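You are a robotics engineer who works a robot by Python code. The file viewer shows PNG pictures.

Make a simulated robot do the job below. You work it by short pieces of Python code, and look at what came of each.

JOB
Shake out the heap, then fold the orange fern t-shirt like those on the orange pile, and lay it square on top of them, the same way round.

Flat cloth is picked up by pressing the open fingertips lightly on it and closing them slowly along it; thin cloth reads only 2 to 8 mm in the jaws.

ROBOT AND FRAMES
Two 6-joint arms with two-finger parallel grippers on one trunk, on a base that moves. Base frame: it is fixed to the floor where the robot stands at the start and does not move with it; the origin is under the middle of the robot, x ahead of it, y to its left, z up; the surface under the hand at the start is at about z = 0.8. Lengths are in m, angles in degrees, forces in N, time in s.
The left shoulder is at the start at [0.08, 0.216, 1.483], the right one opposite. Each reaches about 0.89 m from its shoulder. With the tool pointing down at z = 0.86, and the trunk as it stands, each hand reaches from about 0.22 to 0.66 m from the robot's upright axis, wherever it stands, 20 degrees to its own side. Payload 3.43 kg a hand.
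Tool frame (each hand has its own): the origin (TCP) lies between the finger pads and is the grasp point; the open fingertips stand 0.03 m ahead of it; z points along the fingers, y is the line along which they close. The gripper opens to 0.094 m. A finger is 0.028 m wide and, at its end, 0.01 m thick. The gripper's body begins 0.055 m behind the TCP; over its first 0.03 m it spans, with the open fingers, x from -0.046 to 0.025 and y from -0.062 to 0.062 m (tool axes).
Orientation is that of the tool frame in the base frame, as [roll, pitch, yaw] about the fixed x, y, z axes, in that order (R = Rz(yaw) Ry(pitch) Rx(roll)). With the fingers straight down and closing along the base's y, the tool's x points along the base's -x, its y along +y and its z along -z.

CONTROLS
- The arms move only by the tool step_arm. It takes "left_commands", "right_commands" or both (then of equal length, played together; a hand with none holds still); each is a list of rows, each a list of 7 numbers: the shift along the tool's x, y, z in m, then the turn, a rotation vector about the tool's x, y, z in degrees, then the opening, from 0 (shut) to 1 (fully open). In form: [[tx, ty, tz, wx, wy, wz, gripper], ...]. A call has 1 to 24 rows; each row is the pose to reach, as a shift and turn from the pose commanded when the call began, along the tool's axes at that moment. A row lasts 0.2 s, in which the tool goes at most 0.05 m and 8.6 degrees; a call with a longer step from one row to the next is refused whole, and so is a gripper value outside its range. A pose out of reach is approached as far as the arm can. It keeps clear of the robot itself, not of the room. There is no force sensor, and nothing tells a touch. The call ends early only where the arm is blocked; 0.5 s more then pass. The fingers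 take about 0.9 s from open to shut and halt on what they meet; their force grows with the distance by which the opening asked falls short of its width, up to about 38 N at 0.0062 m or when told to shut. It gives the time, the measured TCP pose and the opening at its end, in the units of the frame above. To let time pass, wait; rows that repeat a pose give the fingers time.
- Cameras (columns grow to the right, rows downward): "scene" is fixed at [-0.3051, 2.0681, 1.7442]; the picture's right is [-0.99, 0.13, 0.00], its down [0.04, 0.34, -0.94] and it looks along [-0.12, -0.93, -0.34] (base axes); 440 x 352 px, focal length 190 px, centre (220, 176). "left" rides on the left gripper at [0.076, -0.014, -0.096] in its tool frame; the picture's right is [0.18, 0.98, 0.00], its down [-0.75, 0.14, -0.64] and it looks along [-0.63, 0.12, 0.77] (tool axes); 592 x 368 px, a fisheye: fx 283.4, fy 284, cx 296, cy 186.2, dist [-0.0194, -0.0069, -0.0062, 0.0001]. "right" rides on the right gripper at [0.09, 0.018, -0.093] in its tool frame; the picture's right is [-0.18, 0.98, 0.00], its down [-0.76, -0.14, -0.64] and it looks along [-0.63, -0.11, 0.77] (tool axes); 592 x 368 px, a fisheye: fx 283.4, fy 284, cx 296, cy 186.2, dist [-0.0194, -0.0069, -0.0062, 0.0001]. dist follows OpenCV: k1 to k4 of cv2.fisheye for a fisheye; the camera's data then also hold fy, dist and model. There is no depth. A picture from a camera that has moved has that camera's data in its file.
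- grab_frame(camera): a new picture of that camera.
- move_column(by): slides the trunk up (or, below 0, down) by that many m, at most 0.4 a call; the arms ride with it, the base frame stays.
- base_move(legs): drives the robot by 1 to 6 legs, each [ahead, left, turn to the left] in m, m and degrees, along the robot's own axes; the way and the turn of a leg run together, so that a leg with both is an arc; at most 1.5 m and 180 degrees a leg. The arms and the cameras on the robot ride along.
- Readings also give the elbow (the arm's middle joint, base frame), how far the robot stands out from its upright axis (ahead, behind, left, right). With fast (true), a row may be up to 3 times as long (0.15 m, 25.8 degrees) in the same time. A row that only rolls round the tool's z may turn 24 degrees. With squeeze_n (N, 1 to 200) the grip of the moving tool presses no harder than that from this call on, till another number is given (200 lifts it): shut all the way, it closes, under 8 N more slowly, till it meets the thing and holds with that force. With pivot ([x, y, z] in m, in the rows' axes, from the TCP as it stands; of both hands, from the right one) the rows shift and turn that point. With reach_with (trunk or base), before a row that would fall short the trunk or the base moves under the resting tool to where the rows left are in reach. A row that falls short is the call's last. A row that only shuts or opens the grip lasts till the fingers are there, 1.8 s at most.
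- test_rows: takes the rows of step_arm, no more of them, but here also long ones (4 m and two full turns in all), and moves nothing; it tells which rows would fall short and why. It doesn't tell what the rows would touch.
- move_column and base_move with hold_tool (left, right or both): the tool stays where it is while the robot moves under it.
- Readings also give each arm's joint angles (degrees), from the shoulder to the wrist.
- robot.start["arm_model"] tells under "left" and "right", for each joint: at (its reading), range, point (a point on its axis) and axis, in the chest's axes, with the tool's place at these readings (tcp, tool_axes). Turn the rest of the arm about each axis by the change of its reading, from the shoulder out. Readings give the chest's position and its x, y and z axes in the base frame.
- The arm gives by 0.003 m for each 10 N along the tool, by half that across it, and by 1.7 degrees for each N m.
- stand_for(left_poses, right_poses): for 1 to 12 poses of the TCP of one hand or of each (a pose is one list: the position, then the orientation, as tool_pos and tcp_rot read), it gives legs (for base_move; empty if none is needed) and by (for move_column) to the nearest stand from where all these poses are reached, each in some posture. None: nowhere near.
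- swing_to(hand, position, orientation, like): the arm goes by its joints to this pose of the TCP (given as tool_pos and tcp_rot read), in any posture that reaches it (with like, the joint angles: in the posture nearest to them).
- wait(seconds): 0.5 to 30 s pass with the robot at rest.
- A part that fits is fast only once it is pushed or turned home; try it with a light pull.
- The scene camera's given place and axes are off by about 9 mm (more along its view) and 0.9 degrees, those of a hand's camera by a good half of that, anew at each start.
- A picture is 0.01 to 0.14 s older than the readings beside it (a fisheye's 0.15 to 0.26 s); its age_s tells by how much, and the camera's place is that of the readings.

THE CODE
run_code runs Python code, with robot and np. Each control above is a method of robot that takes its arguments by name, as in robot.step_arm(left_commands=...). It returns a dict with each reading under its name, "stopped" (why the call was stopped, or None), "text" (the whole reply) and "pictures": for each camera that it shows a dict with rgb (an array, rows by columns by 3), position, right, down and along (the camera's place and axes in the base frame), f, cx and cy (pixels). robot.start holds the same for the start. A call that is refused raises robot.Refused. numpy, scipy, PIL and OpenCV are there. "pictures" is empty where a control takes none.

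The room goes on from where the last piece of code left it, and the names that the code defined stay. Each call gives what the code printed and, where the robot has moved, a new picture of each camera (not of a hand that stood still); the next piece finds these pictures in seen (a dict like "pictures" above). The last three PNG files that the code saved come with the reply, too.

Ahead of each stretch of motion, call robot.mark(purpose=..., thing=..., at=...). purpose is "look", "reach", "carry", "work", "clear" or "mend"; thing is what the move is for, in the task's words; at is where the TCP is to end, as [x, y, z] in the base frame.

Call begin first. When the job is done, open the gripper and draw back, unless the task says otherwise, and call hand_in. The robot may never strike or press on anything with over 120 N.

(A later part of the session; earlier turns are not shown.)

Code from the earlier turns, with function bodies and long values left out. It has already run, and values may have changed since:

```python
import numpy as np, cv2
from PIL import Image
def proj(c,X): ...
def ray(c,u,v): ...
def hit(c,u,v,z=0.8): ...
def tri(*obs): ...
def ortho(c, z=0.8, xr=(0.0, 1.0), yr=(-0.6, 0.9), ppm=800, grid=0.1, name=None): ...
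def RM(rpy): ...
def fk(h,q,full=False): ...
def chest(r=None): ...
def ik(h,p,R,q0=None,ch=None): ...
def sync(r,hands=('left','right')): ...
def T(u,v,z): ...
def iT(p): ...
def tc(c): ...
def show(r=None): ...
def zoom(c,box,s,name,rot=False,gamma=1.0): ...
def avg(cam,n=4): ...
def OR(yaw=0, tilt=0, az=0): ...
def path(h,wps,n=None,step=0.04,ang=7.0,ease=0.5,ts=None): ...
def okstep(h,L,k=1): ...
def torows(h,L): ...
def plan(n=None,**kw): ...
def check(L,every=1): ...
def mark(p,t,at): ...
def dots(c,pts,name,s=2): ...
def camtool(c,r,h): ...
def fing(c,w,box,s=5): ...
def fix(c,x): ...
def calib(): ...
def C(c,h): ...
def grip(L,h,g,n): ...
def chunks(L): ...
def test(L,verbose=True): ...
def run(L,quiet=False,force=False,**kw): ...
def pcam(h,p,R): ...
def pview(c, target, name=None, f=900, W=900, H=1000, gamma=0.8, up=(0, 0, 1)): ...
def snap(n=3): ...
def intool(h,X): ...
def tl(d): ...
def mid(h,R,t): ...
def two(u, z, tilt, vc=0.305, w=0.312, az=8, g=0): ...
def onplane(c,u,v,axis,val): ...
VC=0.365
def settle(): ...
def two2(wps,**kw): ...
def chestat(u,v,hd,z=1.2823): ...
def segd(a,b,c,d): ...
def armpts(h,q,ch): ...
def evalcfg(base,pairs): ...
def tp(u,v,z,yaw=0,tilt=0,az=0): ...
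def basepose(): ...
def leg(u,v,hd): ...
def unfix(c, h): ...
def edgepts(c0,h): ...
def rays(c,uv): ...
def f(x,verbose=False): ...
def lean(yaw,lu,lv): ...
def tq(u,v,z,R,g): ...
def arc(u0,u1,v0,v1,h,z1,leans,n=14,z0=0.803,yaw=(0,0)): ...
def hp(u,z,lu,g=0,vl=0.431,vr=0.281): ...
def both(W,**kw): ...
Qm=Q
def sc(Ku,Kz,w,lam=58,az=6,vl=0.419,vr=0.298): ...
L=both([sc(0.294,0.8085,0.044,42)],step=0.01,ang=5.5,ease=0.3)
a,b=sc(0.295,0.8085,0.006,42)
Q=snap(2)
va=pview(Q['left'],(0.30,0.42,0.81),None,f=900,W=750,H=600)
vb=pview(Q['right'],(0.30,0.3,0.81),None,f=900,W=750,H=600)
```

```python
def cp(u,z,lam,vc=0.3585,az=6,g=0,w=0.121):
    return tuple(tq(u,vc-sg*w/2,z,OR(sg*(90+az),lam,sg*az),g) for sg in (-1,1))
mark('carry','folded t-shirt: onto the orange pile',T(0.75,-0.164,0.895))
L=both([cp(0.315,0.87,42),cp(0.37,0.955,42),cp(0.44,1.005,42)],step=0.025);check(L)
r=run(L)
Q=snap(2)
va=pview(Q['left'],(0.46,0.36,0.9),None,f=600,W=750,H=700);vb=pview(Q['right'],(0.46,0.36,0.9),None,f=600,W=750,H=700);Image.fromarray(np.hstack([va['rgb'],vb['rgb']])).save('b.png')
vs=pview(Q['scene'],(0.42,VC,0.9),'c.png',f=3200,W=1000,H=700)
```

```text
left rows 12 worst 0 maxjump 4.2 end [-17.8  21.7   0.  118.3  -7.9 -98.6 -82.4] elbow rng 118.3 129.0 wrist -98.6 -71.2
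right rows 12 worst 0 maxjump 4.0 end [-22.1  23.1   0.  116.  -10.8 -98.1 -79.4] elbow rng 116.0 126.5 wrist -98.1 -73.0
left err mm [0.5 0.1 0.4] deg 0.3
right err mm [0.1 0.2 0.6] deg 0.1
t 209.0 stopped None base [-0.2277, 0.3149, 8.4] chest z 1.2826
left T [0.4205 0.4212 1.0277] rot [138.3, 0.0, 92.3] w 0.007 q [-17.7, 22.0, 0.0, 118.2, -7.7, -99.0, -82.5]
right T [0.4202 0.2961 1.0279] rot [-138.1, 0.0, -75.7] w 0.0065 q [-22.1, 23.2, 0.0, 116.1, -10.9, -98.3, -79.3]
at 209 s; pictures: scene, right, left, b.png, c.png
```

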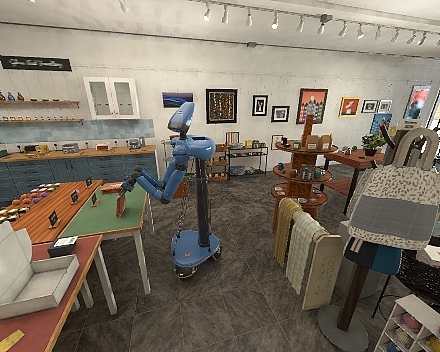

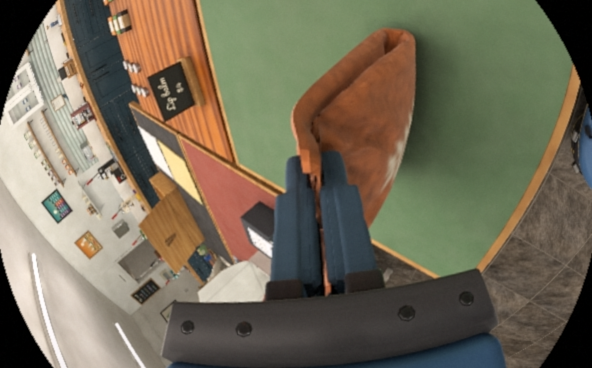

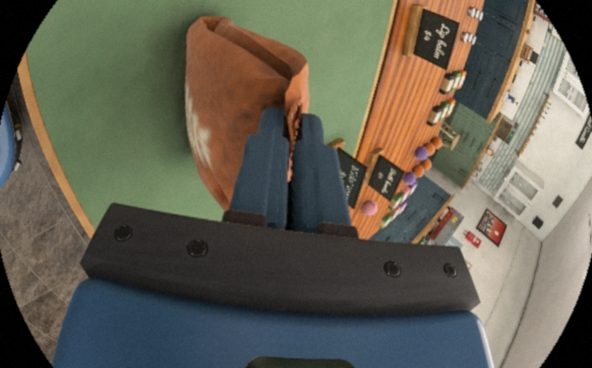

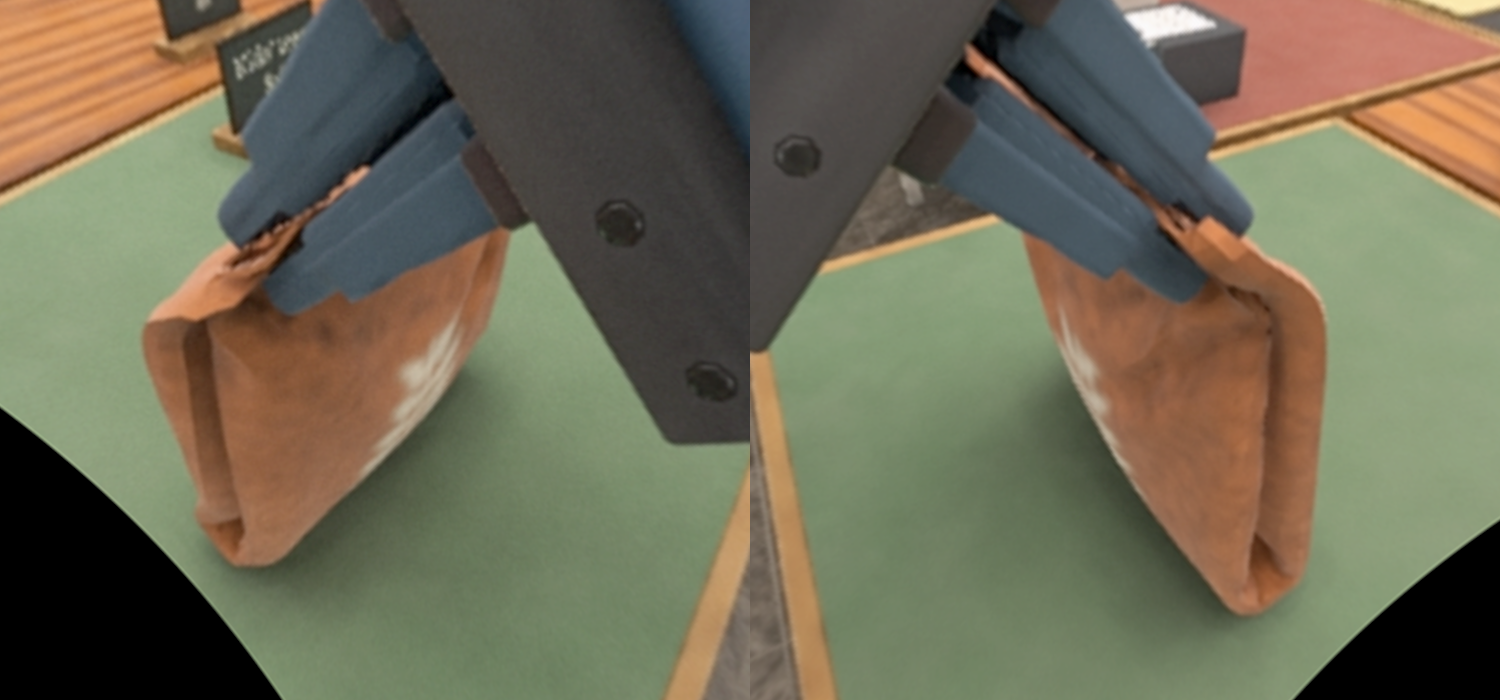

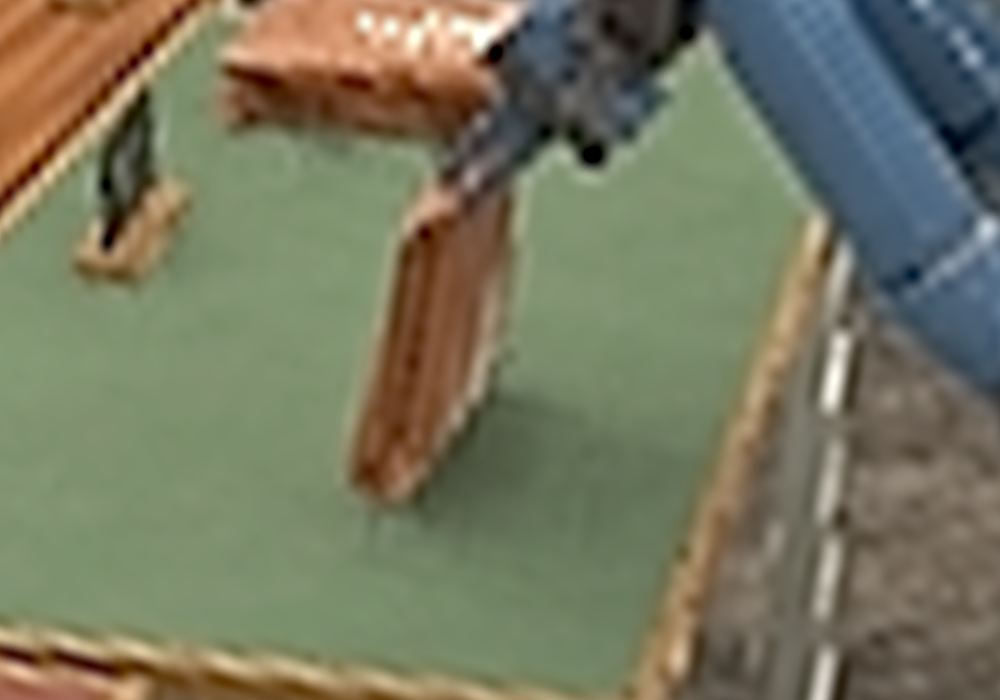

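```python
c=Qm['right'];print('left front leg foot',hit(c,478,101,0).round(3),hit(c,487,106,0).round(3))
print(basepose())
ortho(Qm['right'],0.0,(-0.5,0.9),(-0.2,1.0),600,0.1,'a.png')
ortho(Q['scene'],0.26,(-0.6,0.3),(-0.2,0.9),800,0.1,'b.png')
for base in ((0.03,-0.2,0),(0.05,-0.15,-4),(0.09,-0.06,-10),(0.12,-0.02,-10)):
    for z in (1.2826,1.22):
        print(base,z)
        prs=[tuple(x[:2] for x in cp(*w,vc=-0.224)) for w in ((0.53,1.08,42),(0.68,1.0,22),(0.75,0.885,0))]
        ch=chestat(*base,z)
        for pl,pr in prs:
            a=ik('left',*pl,q0=[-20,20,0,80,0,-100,-80],ch=ch);b=ik('right',*pr,q0=[-20,20,0,80,0,-100,-80],ch=ch);print('   ',a[1],b[1],a[0][[1,3,5]],b[0][[1,3,5]])
```

```text
left front leg foot [0.343 0.591 0.   ] [0.308 0.598 0.   ]
(np.float64(-0.1793), np.float64(0.3448), 0.0)
(0.03, -0.2, 0) 1.2826
    0.0204 0.0239 [  19.7  138.6 -115. ] [  16.8  142.8 -115. ]
    0.0 0.0 [  39.    94.8 -112.3] [  37.3   98.2 -113.7]
    0.0005 0.0 [ 70.4  12.5 -82.8] [ 60.8  32.6 -93.4]
(0.03, -0.2, 0) 1.22
    0.0568 0.062 [  24.9  138.9 -115. ] [  21.9  143.3 -115. ]
    0.0214 0.0285 [  44.6   94.5 -115. ] [  42.5   97.8 -115. ]
    0.0 0.0 [ 65.7  33.6 -99.3] [  61.6   42.2 -103.8]
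(0.05, -0.15, -4) 1.2826
    0.0258 0.0272 [  18.6  138.9 -115. ] [  14.2  146.4 -115. ]
    0.0 0.0011 [  37.1   98.6 -114.7] [  35.6  101.5 -115. ]
    0.0 0.0 [ 57.5  39.3 -96.8] [ 56.2  41.9 -98.1]
(0.05, -0.15, -4) 1.22
    0.0612 0.0668 [  24.1  139.2 -115. ] [  19.1  147.  -115. ]
    0.0327 0.0357 [  42.   98. -115.] [  40.3  101.1 -115. ]
    0.0 0.0 [  59.1   47.2 -106.3] [  58.1   49.3 -107.4]
(0.09, -0.06, -10) 1.2826
    0.0333 0.0386 [  19.8  134.6 -115. ] [  12.8  147.  -115. ]
    0.0108 0.0124 [  35.1  100.9 -115. ] [  32.1  106.4 -115. ]
    0.0 0.0 [  50.9   52.3 -103.3] [  50.1   53.9 -104. ]
(0.09, -0.06, -10) 1.22
    0.065 0.0778 [  25.8  134.7 -115. ] [  18.2  147.  -115. ]
    0.0452 0.0481 [  39.7  100.6 -115. ] [  36.5  106.5 -115. ]
    0.0 0.0 [  53.7   58.3 -112. ] [  53.    59.7 -112.7]
(0.12, -0.02, -10) 1.2826
    0.0359 0.0569 [  21.9  130.2 -115. ] [  11.3  147.  -115. ]
    0.0136 0.0252 [  35.2  100.1 -115. ] [  27.6  112.4 -115. ]
    0.0 0.0 [  49.8   54.6 -104.4] [  44.1   65.6 -109.6]
(0.12, -0.02, -10) 1.22
    0.0653 0.093 [  28.   130.4 -115. ] [  17.1  147.  -115. ]
    0.0478 0.062 [  39.9   99.8 -115. ] [  31.7  113.1 -115. ]
    0.0 0.0135 [  52.7   60.3 -113. ] [  48.5   67.3 -115. ]
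at 209 s; pictures: a.png, b.png
```

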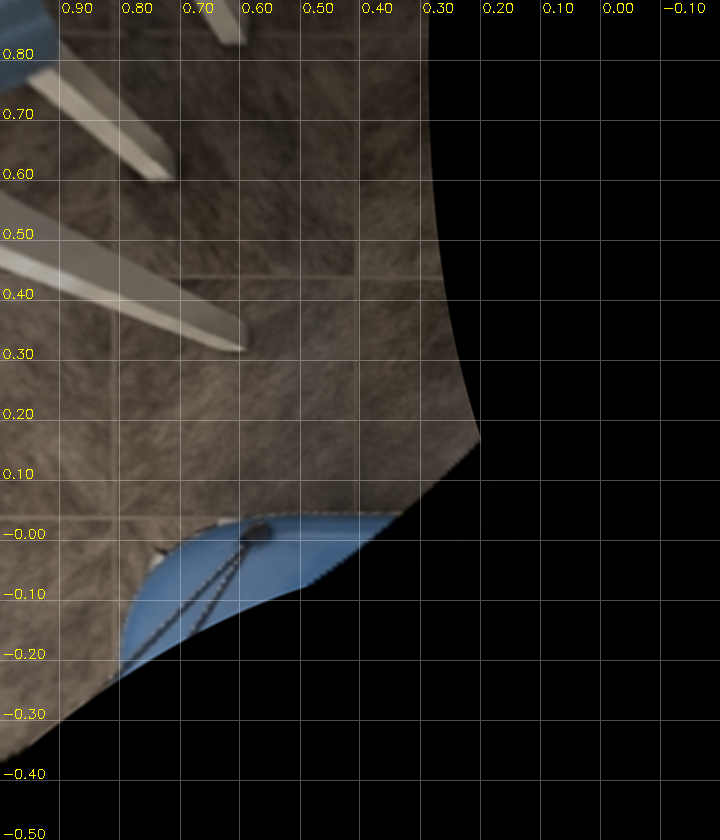

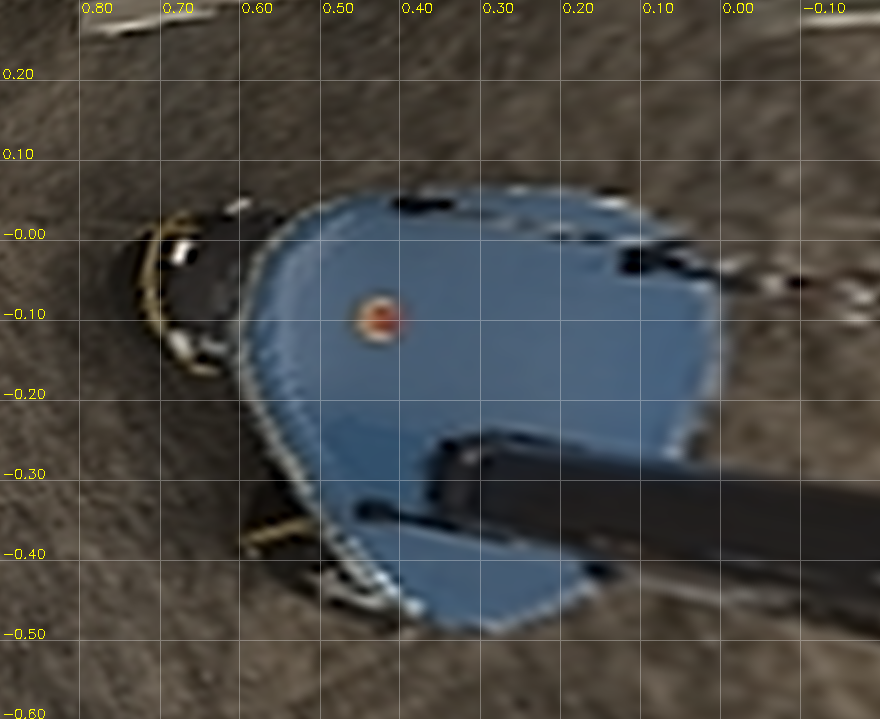

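```python
L=both([cp(0.40,1.035,45),cp(0.245,1.04,52,vc=0.325)],step=0.03);check(L)
r=run(L)
r=robot.base_move(legs=[leg(0.04,-0.2,0)]);print(r['stopped']);robot.wait(seconds=1);settle();show();print(basepose())
Q=snap(3);Qp=Q
a=ortho(Q['left'],0.85,(0.45,0.85),(-0.4,-0.05),1900,0.02);b=ortho(Q['right'],0.85,(0.45,0.85),(-0.4,-0.05),1900,0.02);Image.fromarray(np.hstack([a,b])).save('a.png')
va=pview(Q['left'],(0.53,-0.22,0.9),None,f=560,W=750,H=700);vb=pview(Q['right'],(0.53,-0.22,0.9),None,f=560,W=750,H=700);Image.fromarray(np.hstack([va['rgb'],vb['rgb']])).save('b.png')
vs=pview(Q['scene'],(0.55,-0.22,0.9),'c.png',f=3600,W=1000,H=700)
```

```text
left rows 9 worst 0.0243 maxjump 5.4 end [ -45.     2.4    0.   147.   -32.1 -103.6  -71.2] elbow rng 121.7 147.0 wrist -104.6 -100.5
right rows 9 worst 0.0437 maxjump 5.2 end [ -38.9    0.7    0.   147.   -28.3 -101.2  -73.3] elbow rng 119.3 147.0 wrist -104.7 -100.0
left hand would fall short: row 7, 8, 9 (row 7: joint 3 at its end (1 is at the shoulder); short by 0.008 m and 0.0 degrees; the last pose is in reach with the trunk moved by 0.1 m; with reach_with the robot looks for a place from which the rows are in reach)
right hand would fall short: row 7, 8, 9 (row 7: joint 3 at its end (1 is at the shoulder); short by 0.012 m and 0.0 degrees; the last pose is in reach with the trunk moved by 0.1 m; with reach_with the robot looks for a place from which the rows are in reach)
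Traceback (most recent call last):
  File "code83", line 3, in <module>
    r=run(L)
  File "code18", line 12, in run
    if not force and not test(L,False): raise RuntimeError('not in reach')
                                        ^^^^^^^^^^^^^^^^^^^^^^^^^^^^^^^^^^
RuntimeError: not in reach
at 209 s; pictures: scene
```

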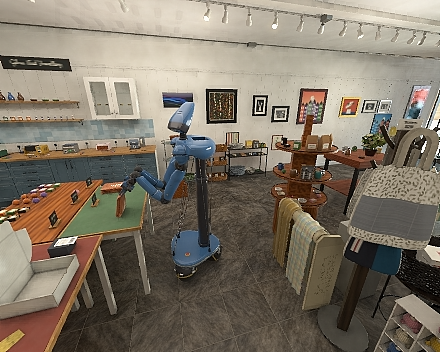

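```python
L=both([cp(0.42,1.03,43),cp(0.335,1.035,43,vc=0.335)],step=0.03);check(L)
r=run(L)
r=robot.base_move(legs=[leg(-0.04,-0.214,0)]);print(r['stopped']);robot.wait(seconds=1);settle();show();print(basepose())
Q=snap(3);Qp=Q
a=ortho(Q['left'],0.85,(0.45,0.85),(-0.4,-0.05),1900,0.02);b=ortho(Q['right'],0.85,(0.45,0.85),(-0.4,-0.05),1900,0.02);Image.fromarray(np.hstack([a,b])).save('a.png')
va=pview(Q['left'],(0.53,-0.22,0.9),None,f=560,W=750,H=700);vb=pview(Q['right'],(0.53,-0.22,0.9),None,f=560,W=750,H=700);Image.fromarray(np.hstack([va['rgb'],vb['rgb']])).save('b.png')
vs=pview(Q['scene'],(0.55,-0.22,0.9),'c.png',f=3600,W=1000,H=700)
```

```text
left rows 5 worst 0 maxjump 4.4 end [ -28.    15.1    0.   137.3  -15.8 -110.8  -79.3] elbow rng 121.6 137.3 wrist -110.8 -101.8
right rows 5 worst 0 maxjump 5.5 end [ -25.6   14.4    0.   138.5  -14.2 -111.   -80.6] elbow rng 119.2 138.5 wrist -111.0 -101.2
left err mm [-0.4  0.1  0.3] deg 0.2
right err mm [-0.8  0.1  0.6] deg 0.2
t 210.8 stopped None base [-0.2278, 0.3149, 8.4] chest z 1.2826
left T [0.3143 0.3978 1.0572] rot [136.9, -0.1, 92.2] w 0.007 q [-28.0, 15.1, 0.0, 137.5, -15.8, -110.8, -79.5]
right T [0.3139 0.2725 1.0575] rot [-137.0, 0.2, -75.7] w 0.0065 q [-25.6, 14.4, 0.0, 138.7, -14.2, -111.2, -80.3]
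None
t 216.6 stopped None base [-0.0063, -0.2268, 8.5] chest z 1.2826
left T [ 0.4548 -0.1683  1.0568] rot [137.0, 0.0, 92.1] w 0.007 q [-27.9, 15.1, 0.0, 137.4, -15.7, -110.9, -79.5]
right T [ 0.4544 -0.2936  1.0573] rot [-137.1, 0.2, -75.8] w 0.0065 q [-25.6, 14.5, 0.0, 138.6, -14.2, -111.3, -80.4]
(np.float64(-0.0394), np.float64(-0.2234), 0.09999999999999964)
at 217 s; pictures: scene, right, left, a.png, b.png, c.png
```

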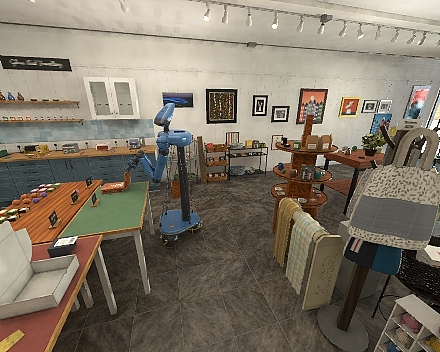

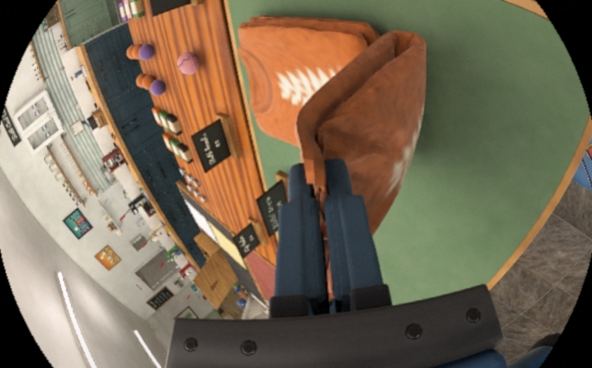

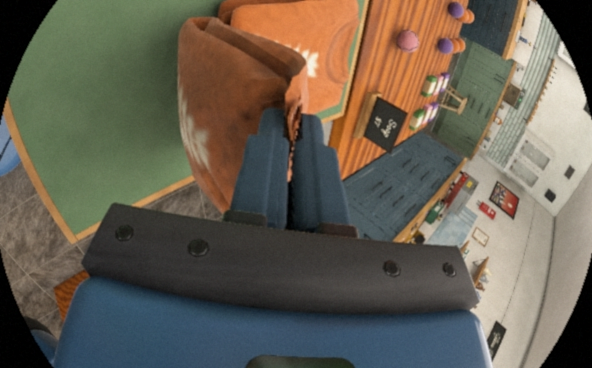

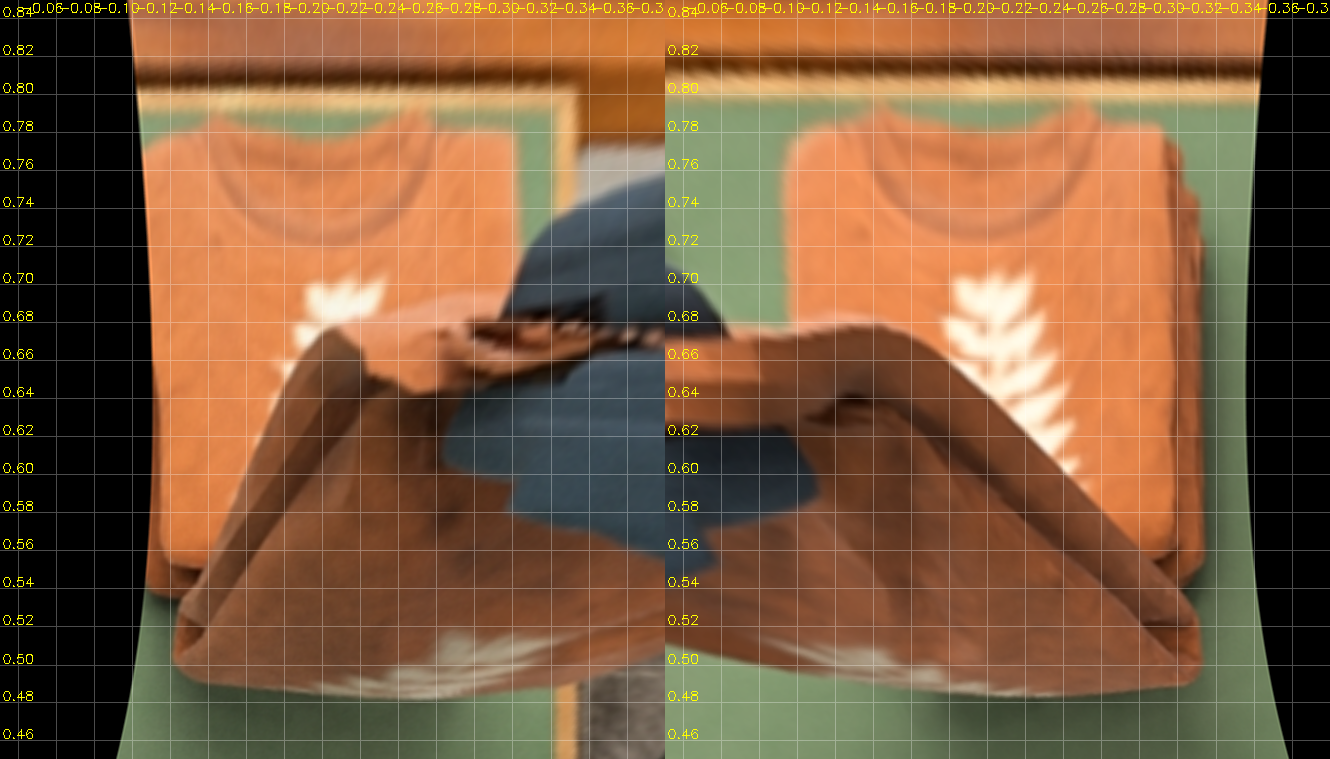

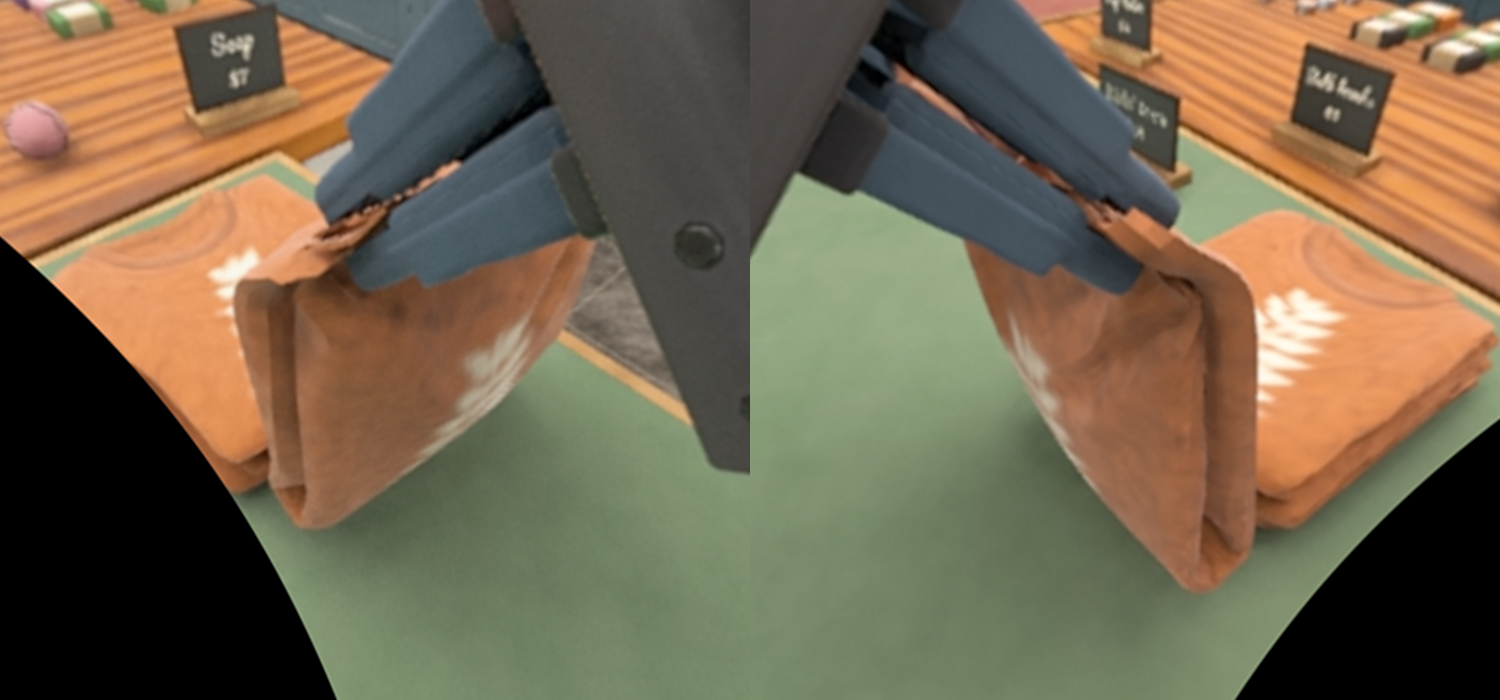

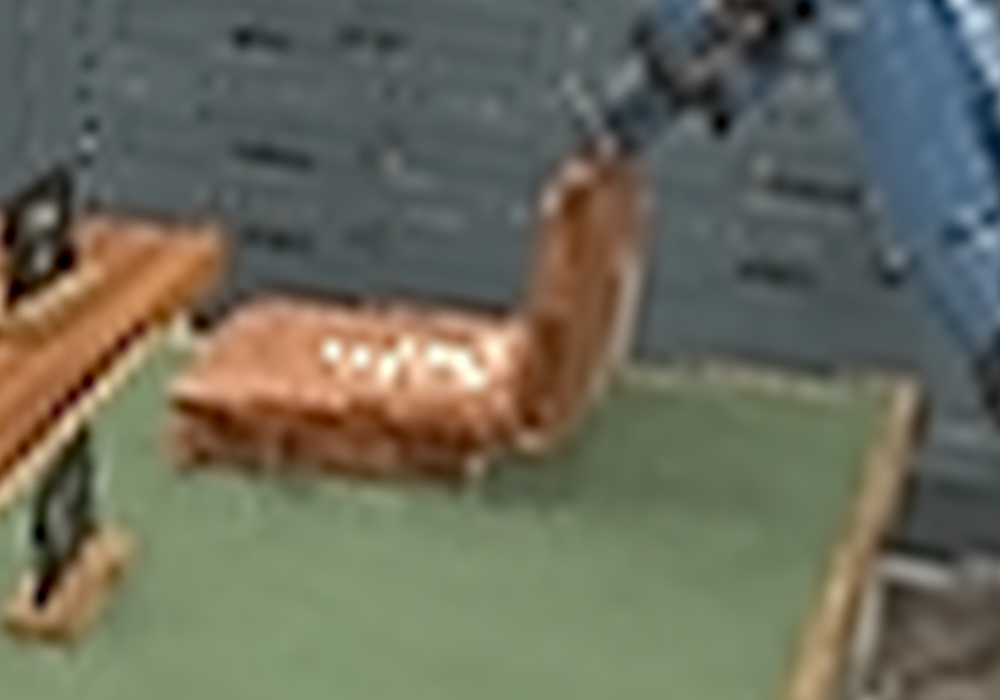

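```python
L=both([cp(0.47,1.017,41,vc=-0.222)],step=0.012);check(L)
r=run(L)
r=robot.base_move(legs=[[0.078,0,0]]);print(r['stopped']);settle();show();print(basepose())
def cpy(u,z,lam,vc,yaw,g=0,az=6,w=0.121):
    d=np.array([-np.sin(np.radians(yaw)),np.cos(np.radians(yaw))])*w/2
    return tuple(tq(u-sg*d[0],vc-sg*d[1],z,OR(sg*(90+az)+yaw,lam,sg*az+yaw),g) for sg in (-1,1))
W=[cpy(0.605,1.008,35,-0.221,0.5),cpy(0.665,0.98,24,-0.219,1),cpy(0.712,0.935,12,-0.217,1.5),cpy(0.735,0.893,3,-0.216,2)]
L=both(W,step=0.018,ang=3.5);check(L);test(L)
Q=snap(2)
va=pview(Q['left'],(0.56,-0.22,0.9),None,f=560,W=750,H=700);vb=pview(Q['right'],(0.56,-0.22,0.9),None,f=560,W=750,H=700);Image.fromarray(np.hstack([va['rgb'],vb['rgb']])).save('b.png')
vs=pview(Q['scene'],(0.58,-0.22,0.9),'c.png',f=3600,W=1000,H=700)
```

```text
left rows 2 worst 0 maxjump 1.1 end [ -26.6   12.9    0.   137.2  -14.3 -110.3  -79.2] elbow rng 137.2 137.3 wrist -110.6 -110.3
right rows 2 worst 0 maxjump 0.9 end [ -27.1   13.1    0.   136.9  -14.5 -110.3  -79. ] elbow rng 136.9 137.7 wrist -110.7 -110.3
left err mm [-0.6  0.2 -0. ] deg 0.3
right err mm [-0.5  0.6 -0.1] deg 0.4
t 217.5 stopped None base [-0.0063, -0.2268, 8.5] chest z 1.2826
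left T [ 0.4499 -0.1592  1.0396] rot [138.9, -0.3, 92.5] w 0.007 q [-26.8, 12.8, 0.0, 137.4, -14.7, -110.4, -79.3]
right T [ 0.4499 -0.284   1.0395] rot [-138.7, -0.1, -75.8] w 0.0065 q [-27.4, 12.8, 0.0, 137.1, -15.0, -110.0, -78.8]
stopped in leg 1: the robot was blocked (the scanner: something stands in the base's way); the commanded pose is now the measured one
t 221.7 stopped None base [0.0454, -0.218, 8.3] chest z 1.2826
left T [ 0.4983 -0.1595  1.0397] rot [138.9, -0.3, 92.5] w 0.007 q [-26.8, 12.8, 0.0, 137.4, -14.8, -110.4, -79.3]
right T [ 0.4986 -0.2842  1.0397] rot [-138.7, -0.1, -75.8] w 0.0065 q [-27.4, 12.9, 0.0, 137.1, -15.0, -110.0, -78.8]
(np.float64(0.0131), np.float64(-0.2223), -0.09999999999999964)
left rows 18 worst 0 maxjump 7.5 end [-13.1  58.1   0.   39.4  -0.5 -94.5 -80.9] elbow rng 39.4 135.6 wrist -110.4 -94.5
right rows 18 worst 0 maxjump 8.9 end [-14.3  61.2   0.   33.1  -0.3 -91.3 -83.8] elbow rng 33.1 135.2 wrist -110.1 -91.3
every row is in reach
at 222 s; pictures: scene, right, left, b.png, c.png
```

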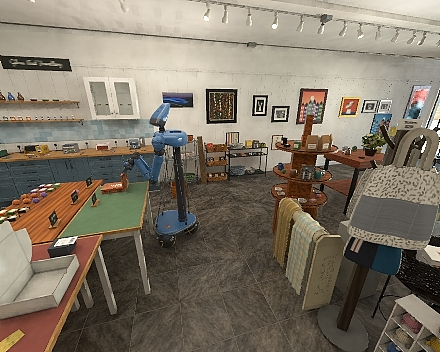

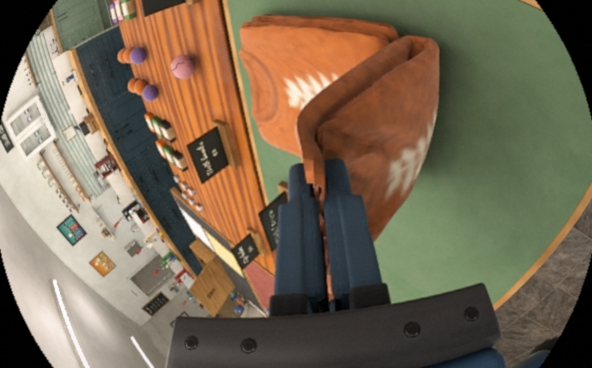

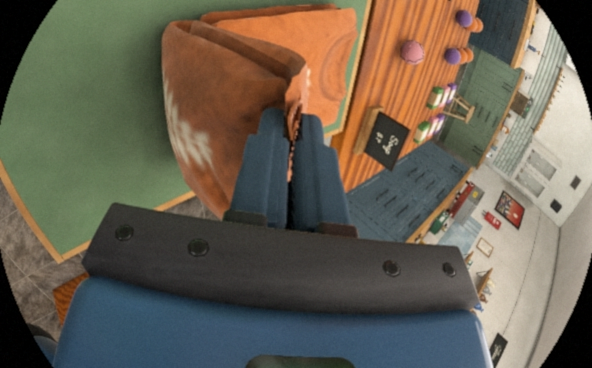

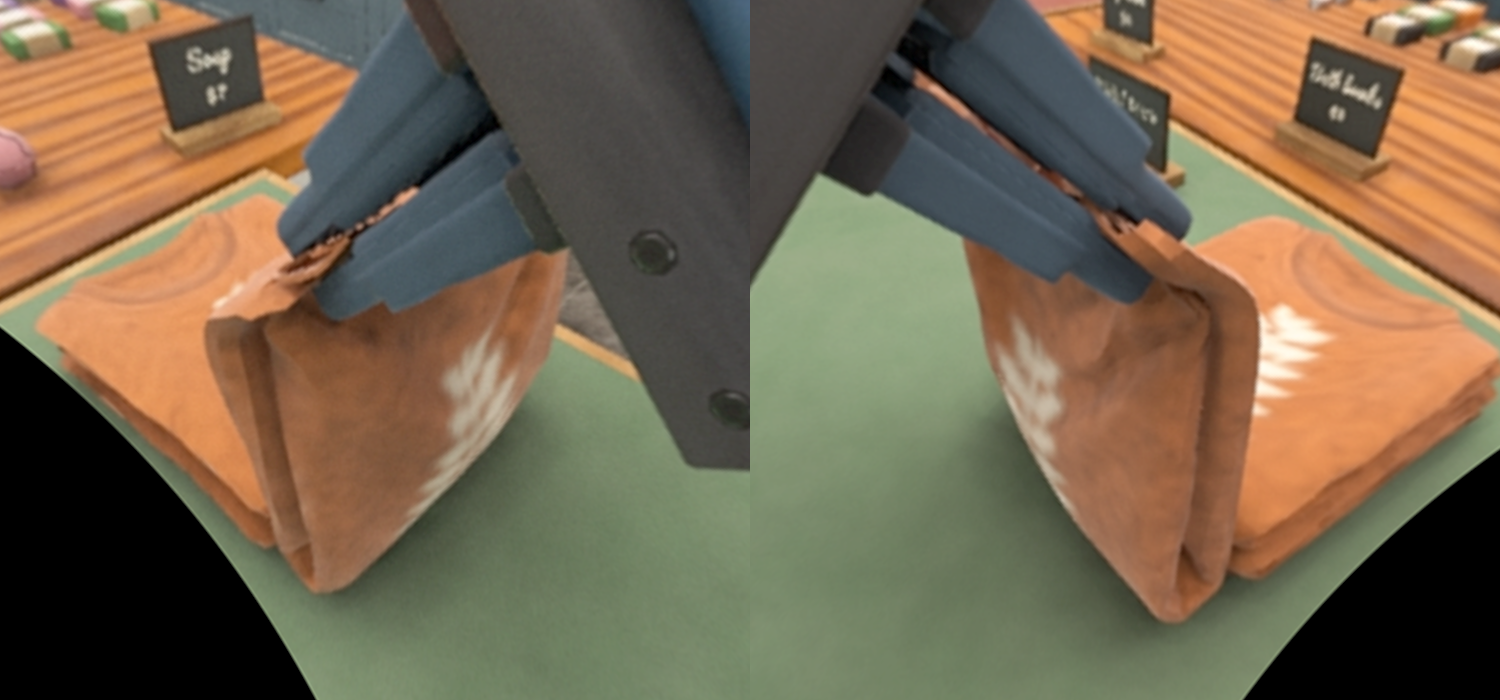

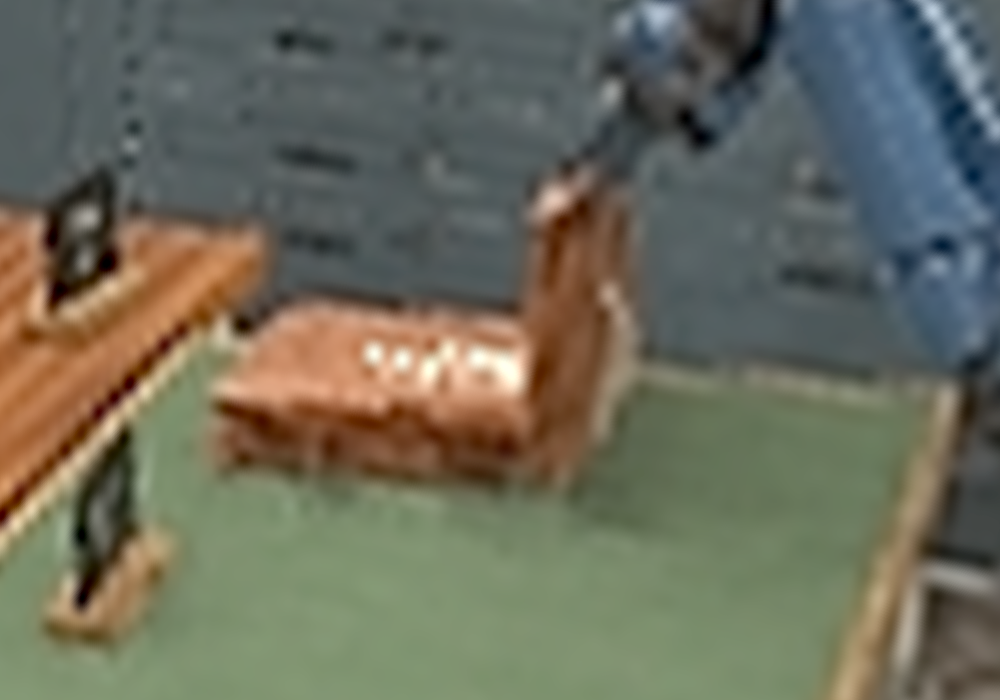

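```python
r=run(L)
Q=snap(2)
a=ortho(Q['left'],0.865,(0.48,0.84),(-0.38,-0.06),2100,0.02);b=ortho(Q['right'],0.865,(0.48,0.84),(-0.38,-0.06),2100,0.02);Image.fromarray(np.hstack([a,b])).save('a.png')
va=pview(Q['left'],(0.68,-0.15,0.86),None,f=420,W=750,H=600);vb=pview(Q['right'],(0.68,-0.29,0.86),None,f=420,W=750,H=600);Image.fromarray(np.hstack([va['rgb'],vb['rgb']])).save('b.png')
vs=pview(Q['scene'],(0.65,-0.22,0.88),'c.png',f=4500,W=1000,H=600)
```

```text
left err mm [ 0.2  0.2 -0.1] deg 0.3
right err mm [0.3 0.6 0.2] deg 0.2
t 225.7 stopped None base [0.0454, -0.218, 8.3] chest z 1.2826
left T [ 0.7316 -0.1552  0.9229] rot [176.8, 0.2, 94.6] w 0.0071 q [-13.0, 57.7, 0.0, 40.3, -0.4, -94.8, -80.8]
right T [ 0.7359 -0.2761  0.9232] rot [-176.9, -0.1, -73.8] w 0.0064 q [-14.4, 61.1, 0.0, 33.4, -0.5, -91.5, -83.6]
at 226 s; pictures: scene, right, left, a.png, b.png, c.png
```

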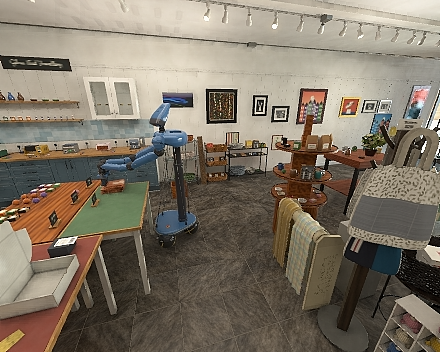

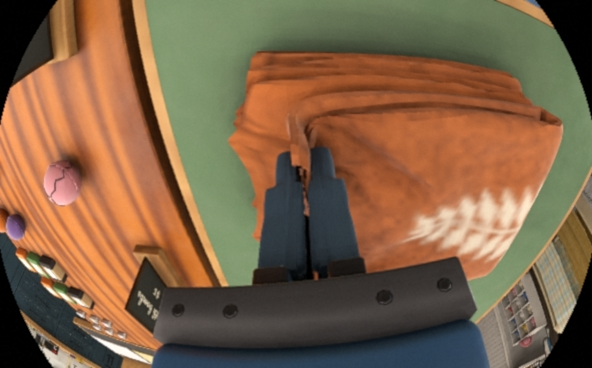

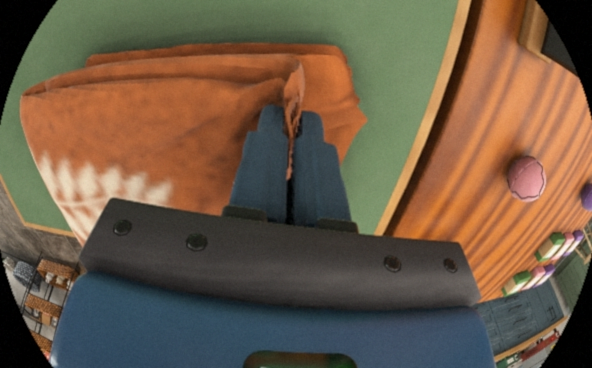

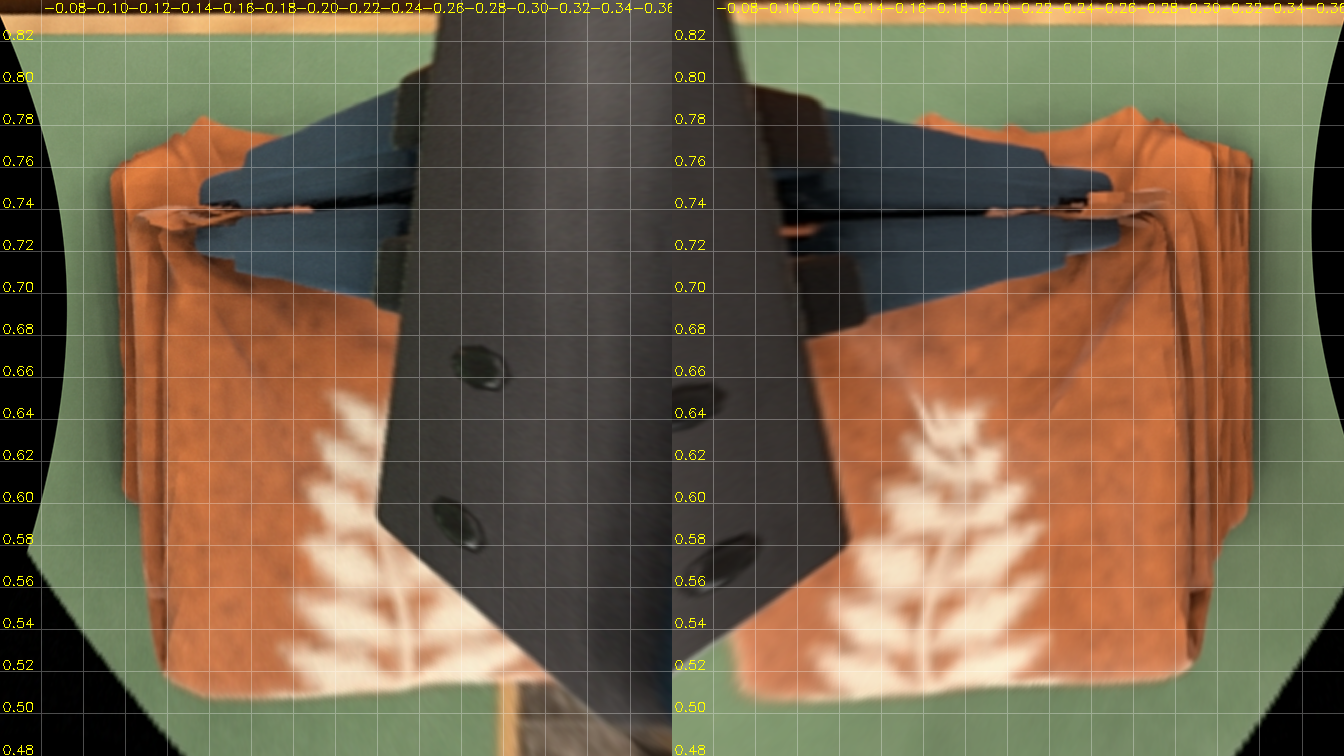

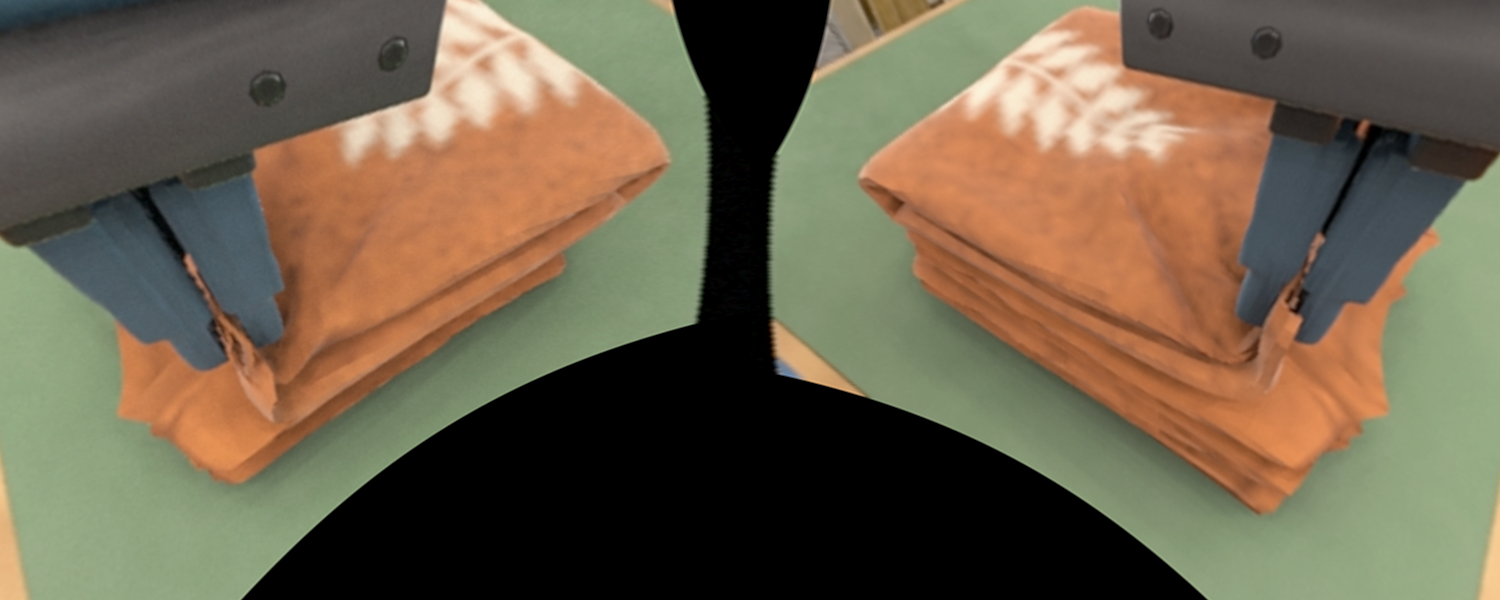

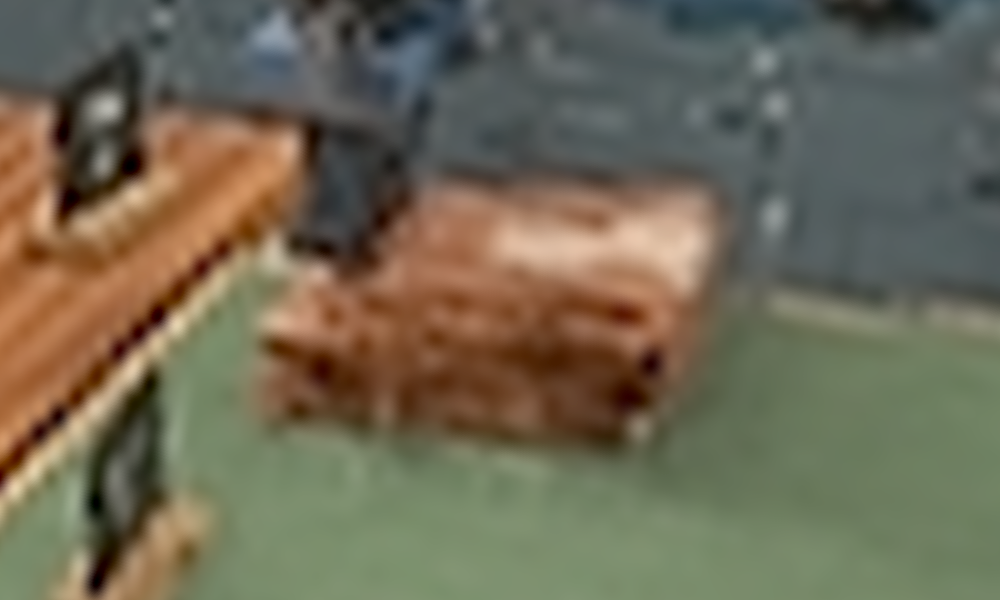

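```python
L=both([cpy(0.744,0.884,4,-0.216,2),cpy(0.750,0.869,6,-0.216,2)],step=0.007,ang=2);check(L)
r=run(L)
Q=snap(2)
a=ortho(Q['left'],0.875,(0.48,0.84),(-0.38,-0.06),2100,0.02);b=ortho(Q['right'],0.875,(0.48,0.84),(-0.38,-0.06),2100,0.02);Image.fromarray(np.hstack([a,b])).save('a.png')
va=pview(Q['left'],(0.68,-0.15,0.86),None,f=420,W=750,H=600);vb=pview(Q['right'],(0.68,-0.29,0.86),None,f=420,W=750,H=600);Image.fromarray(np.hstack([va['rgb'],vb['rgb']])).save('b.png')
vs=pview(Q['scene'],(0.65,-0.22,0.88),'c.png',f=4500,W=1000,H=600)
```

```text
left rows 5 worst 0 maxjump 2.8 end [-12.9  59.4   0.   32.4  -0.9 -85.8 -81. ] elbow rng 32.4 37.5 wrist -93.0 -85.8
right rows 5 worst 0 maxjump 3.9 end [-14.1  64.1   0.   22.8  -0.6 -80.8 -83.9] elbow rng 22.8 30.5 wrist -89.4 -80.8
left err mm [-1.  -0.3  5.7] deg 0.3
right err mm [-1.4  1.3  6.2] deg 0.2
t 227.2 stopped None base [0.0453, -0.218, 8.3] chest z 1.2828
left T [ 0.7437 -0.1556  0.9045] rot [173.9, -0.2, 94.6] w 0.008 q [-13.0, 59.7, 0.0, 32.3, -1.1, -86.2, -80.7]
right T [ 0.7476 -0.2756  0.905 ] rot [-174.1, 0.1, -73.7] w 0.0065 q [-14.2, 64.8, 0.0, 21.9, -0.5, -81.0, -83.8]
at 227 s; pictures: scene, right, left, a.png, b.png, c.png
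```

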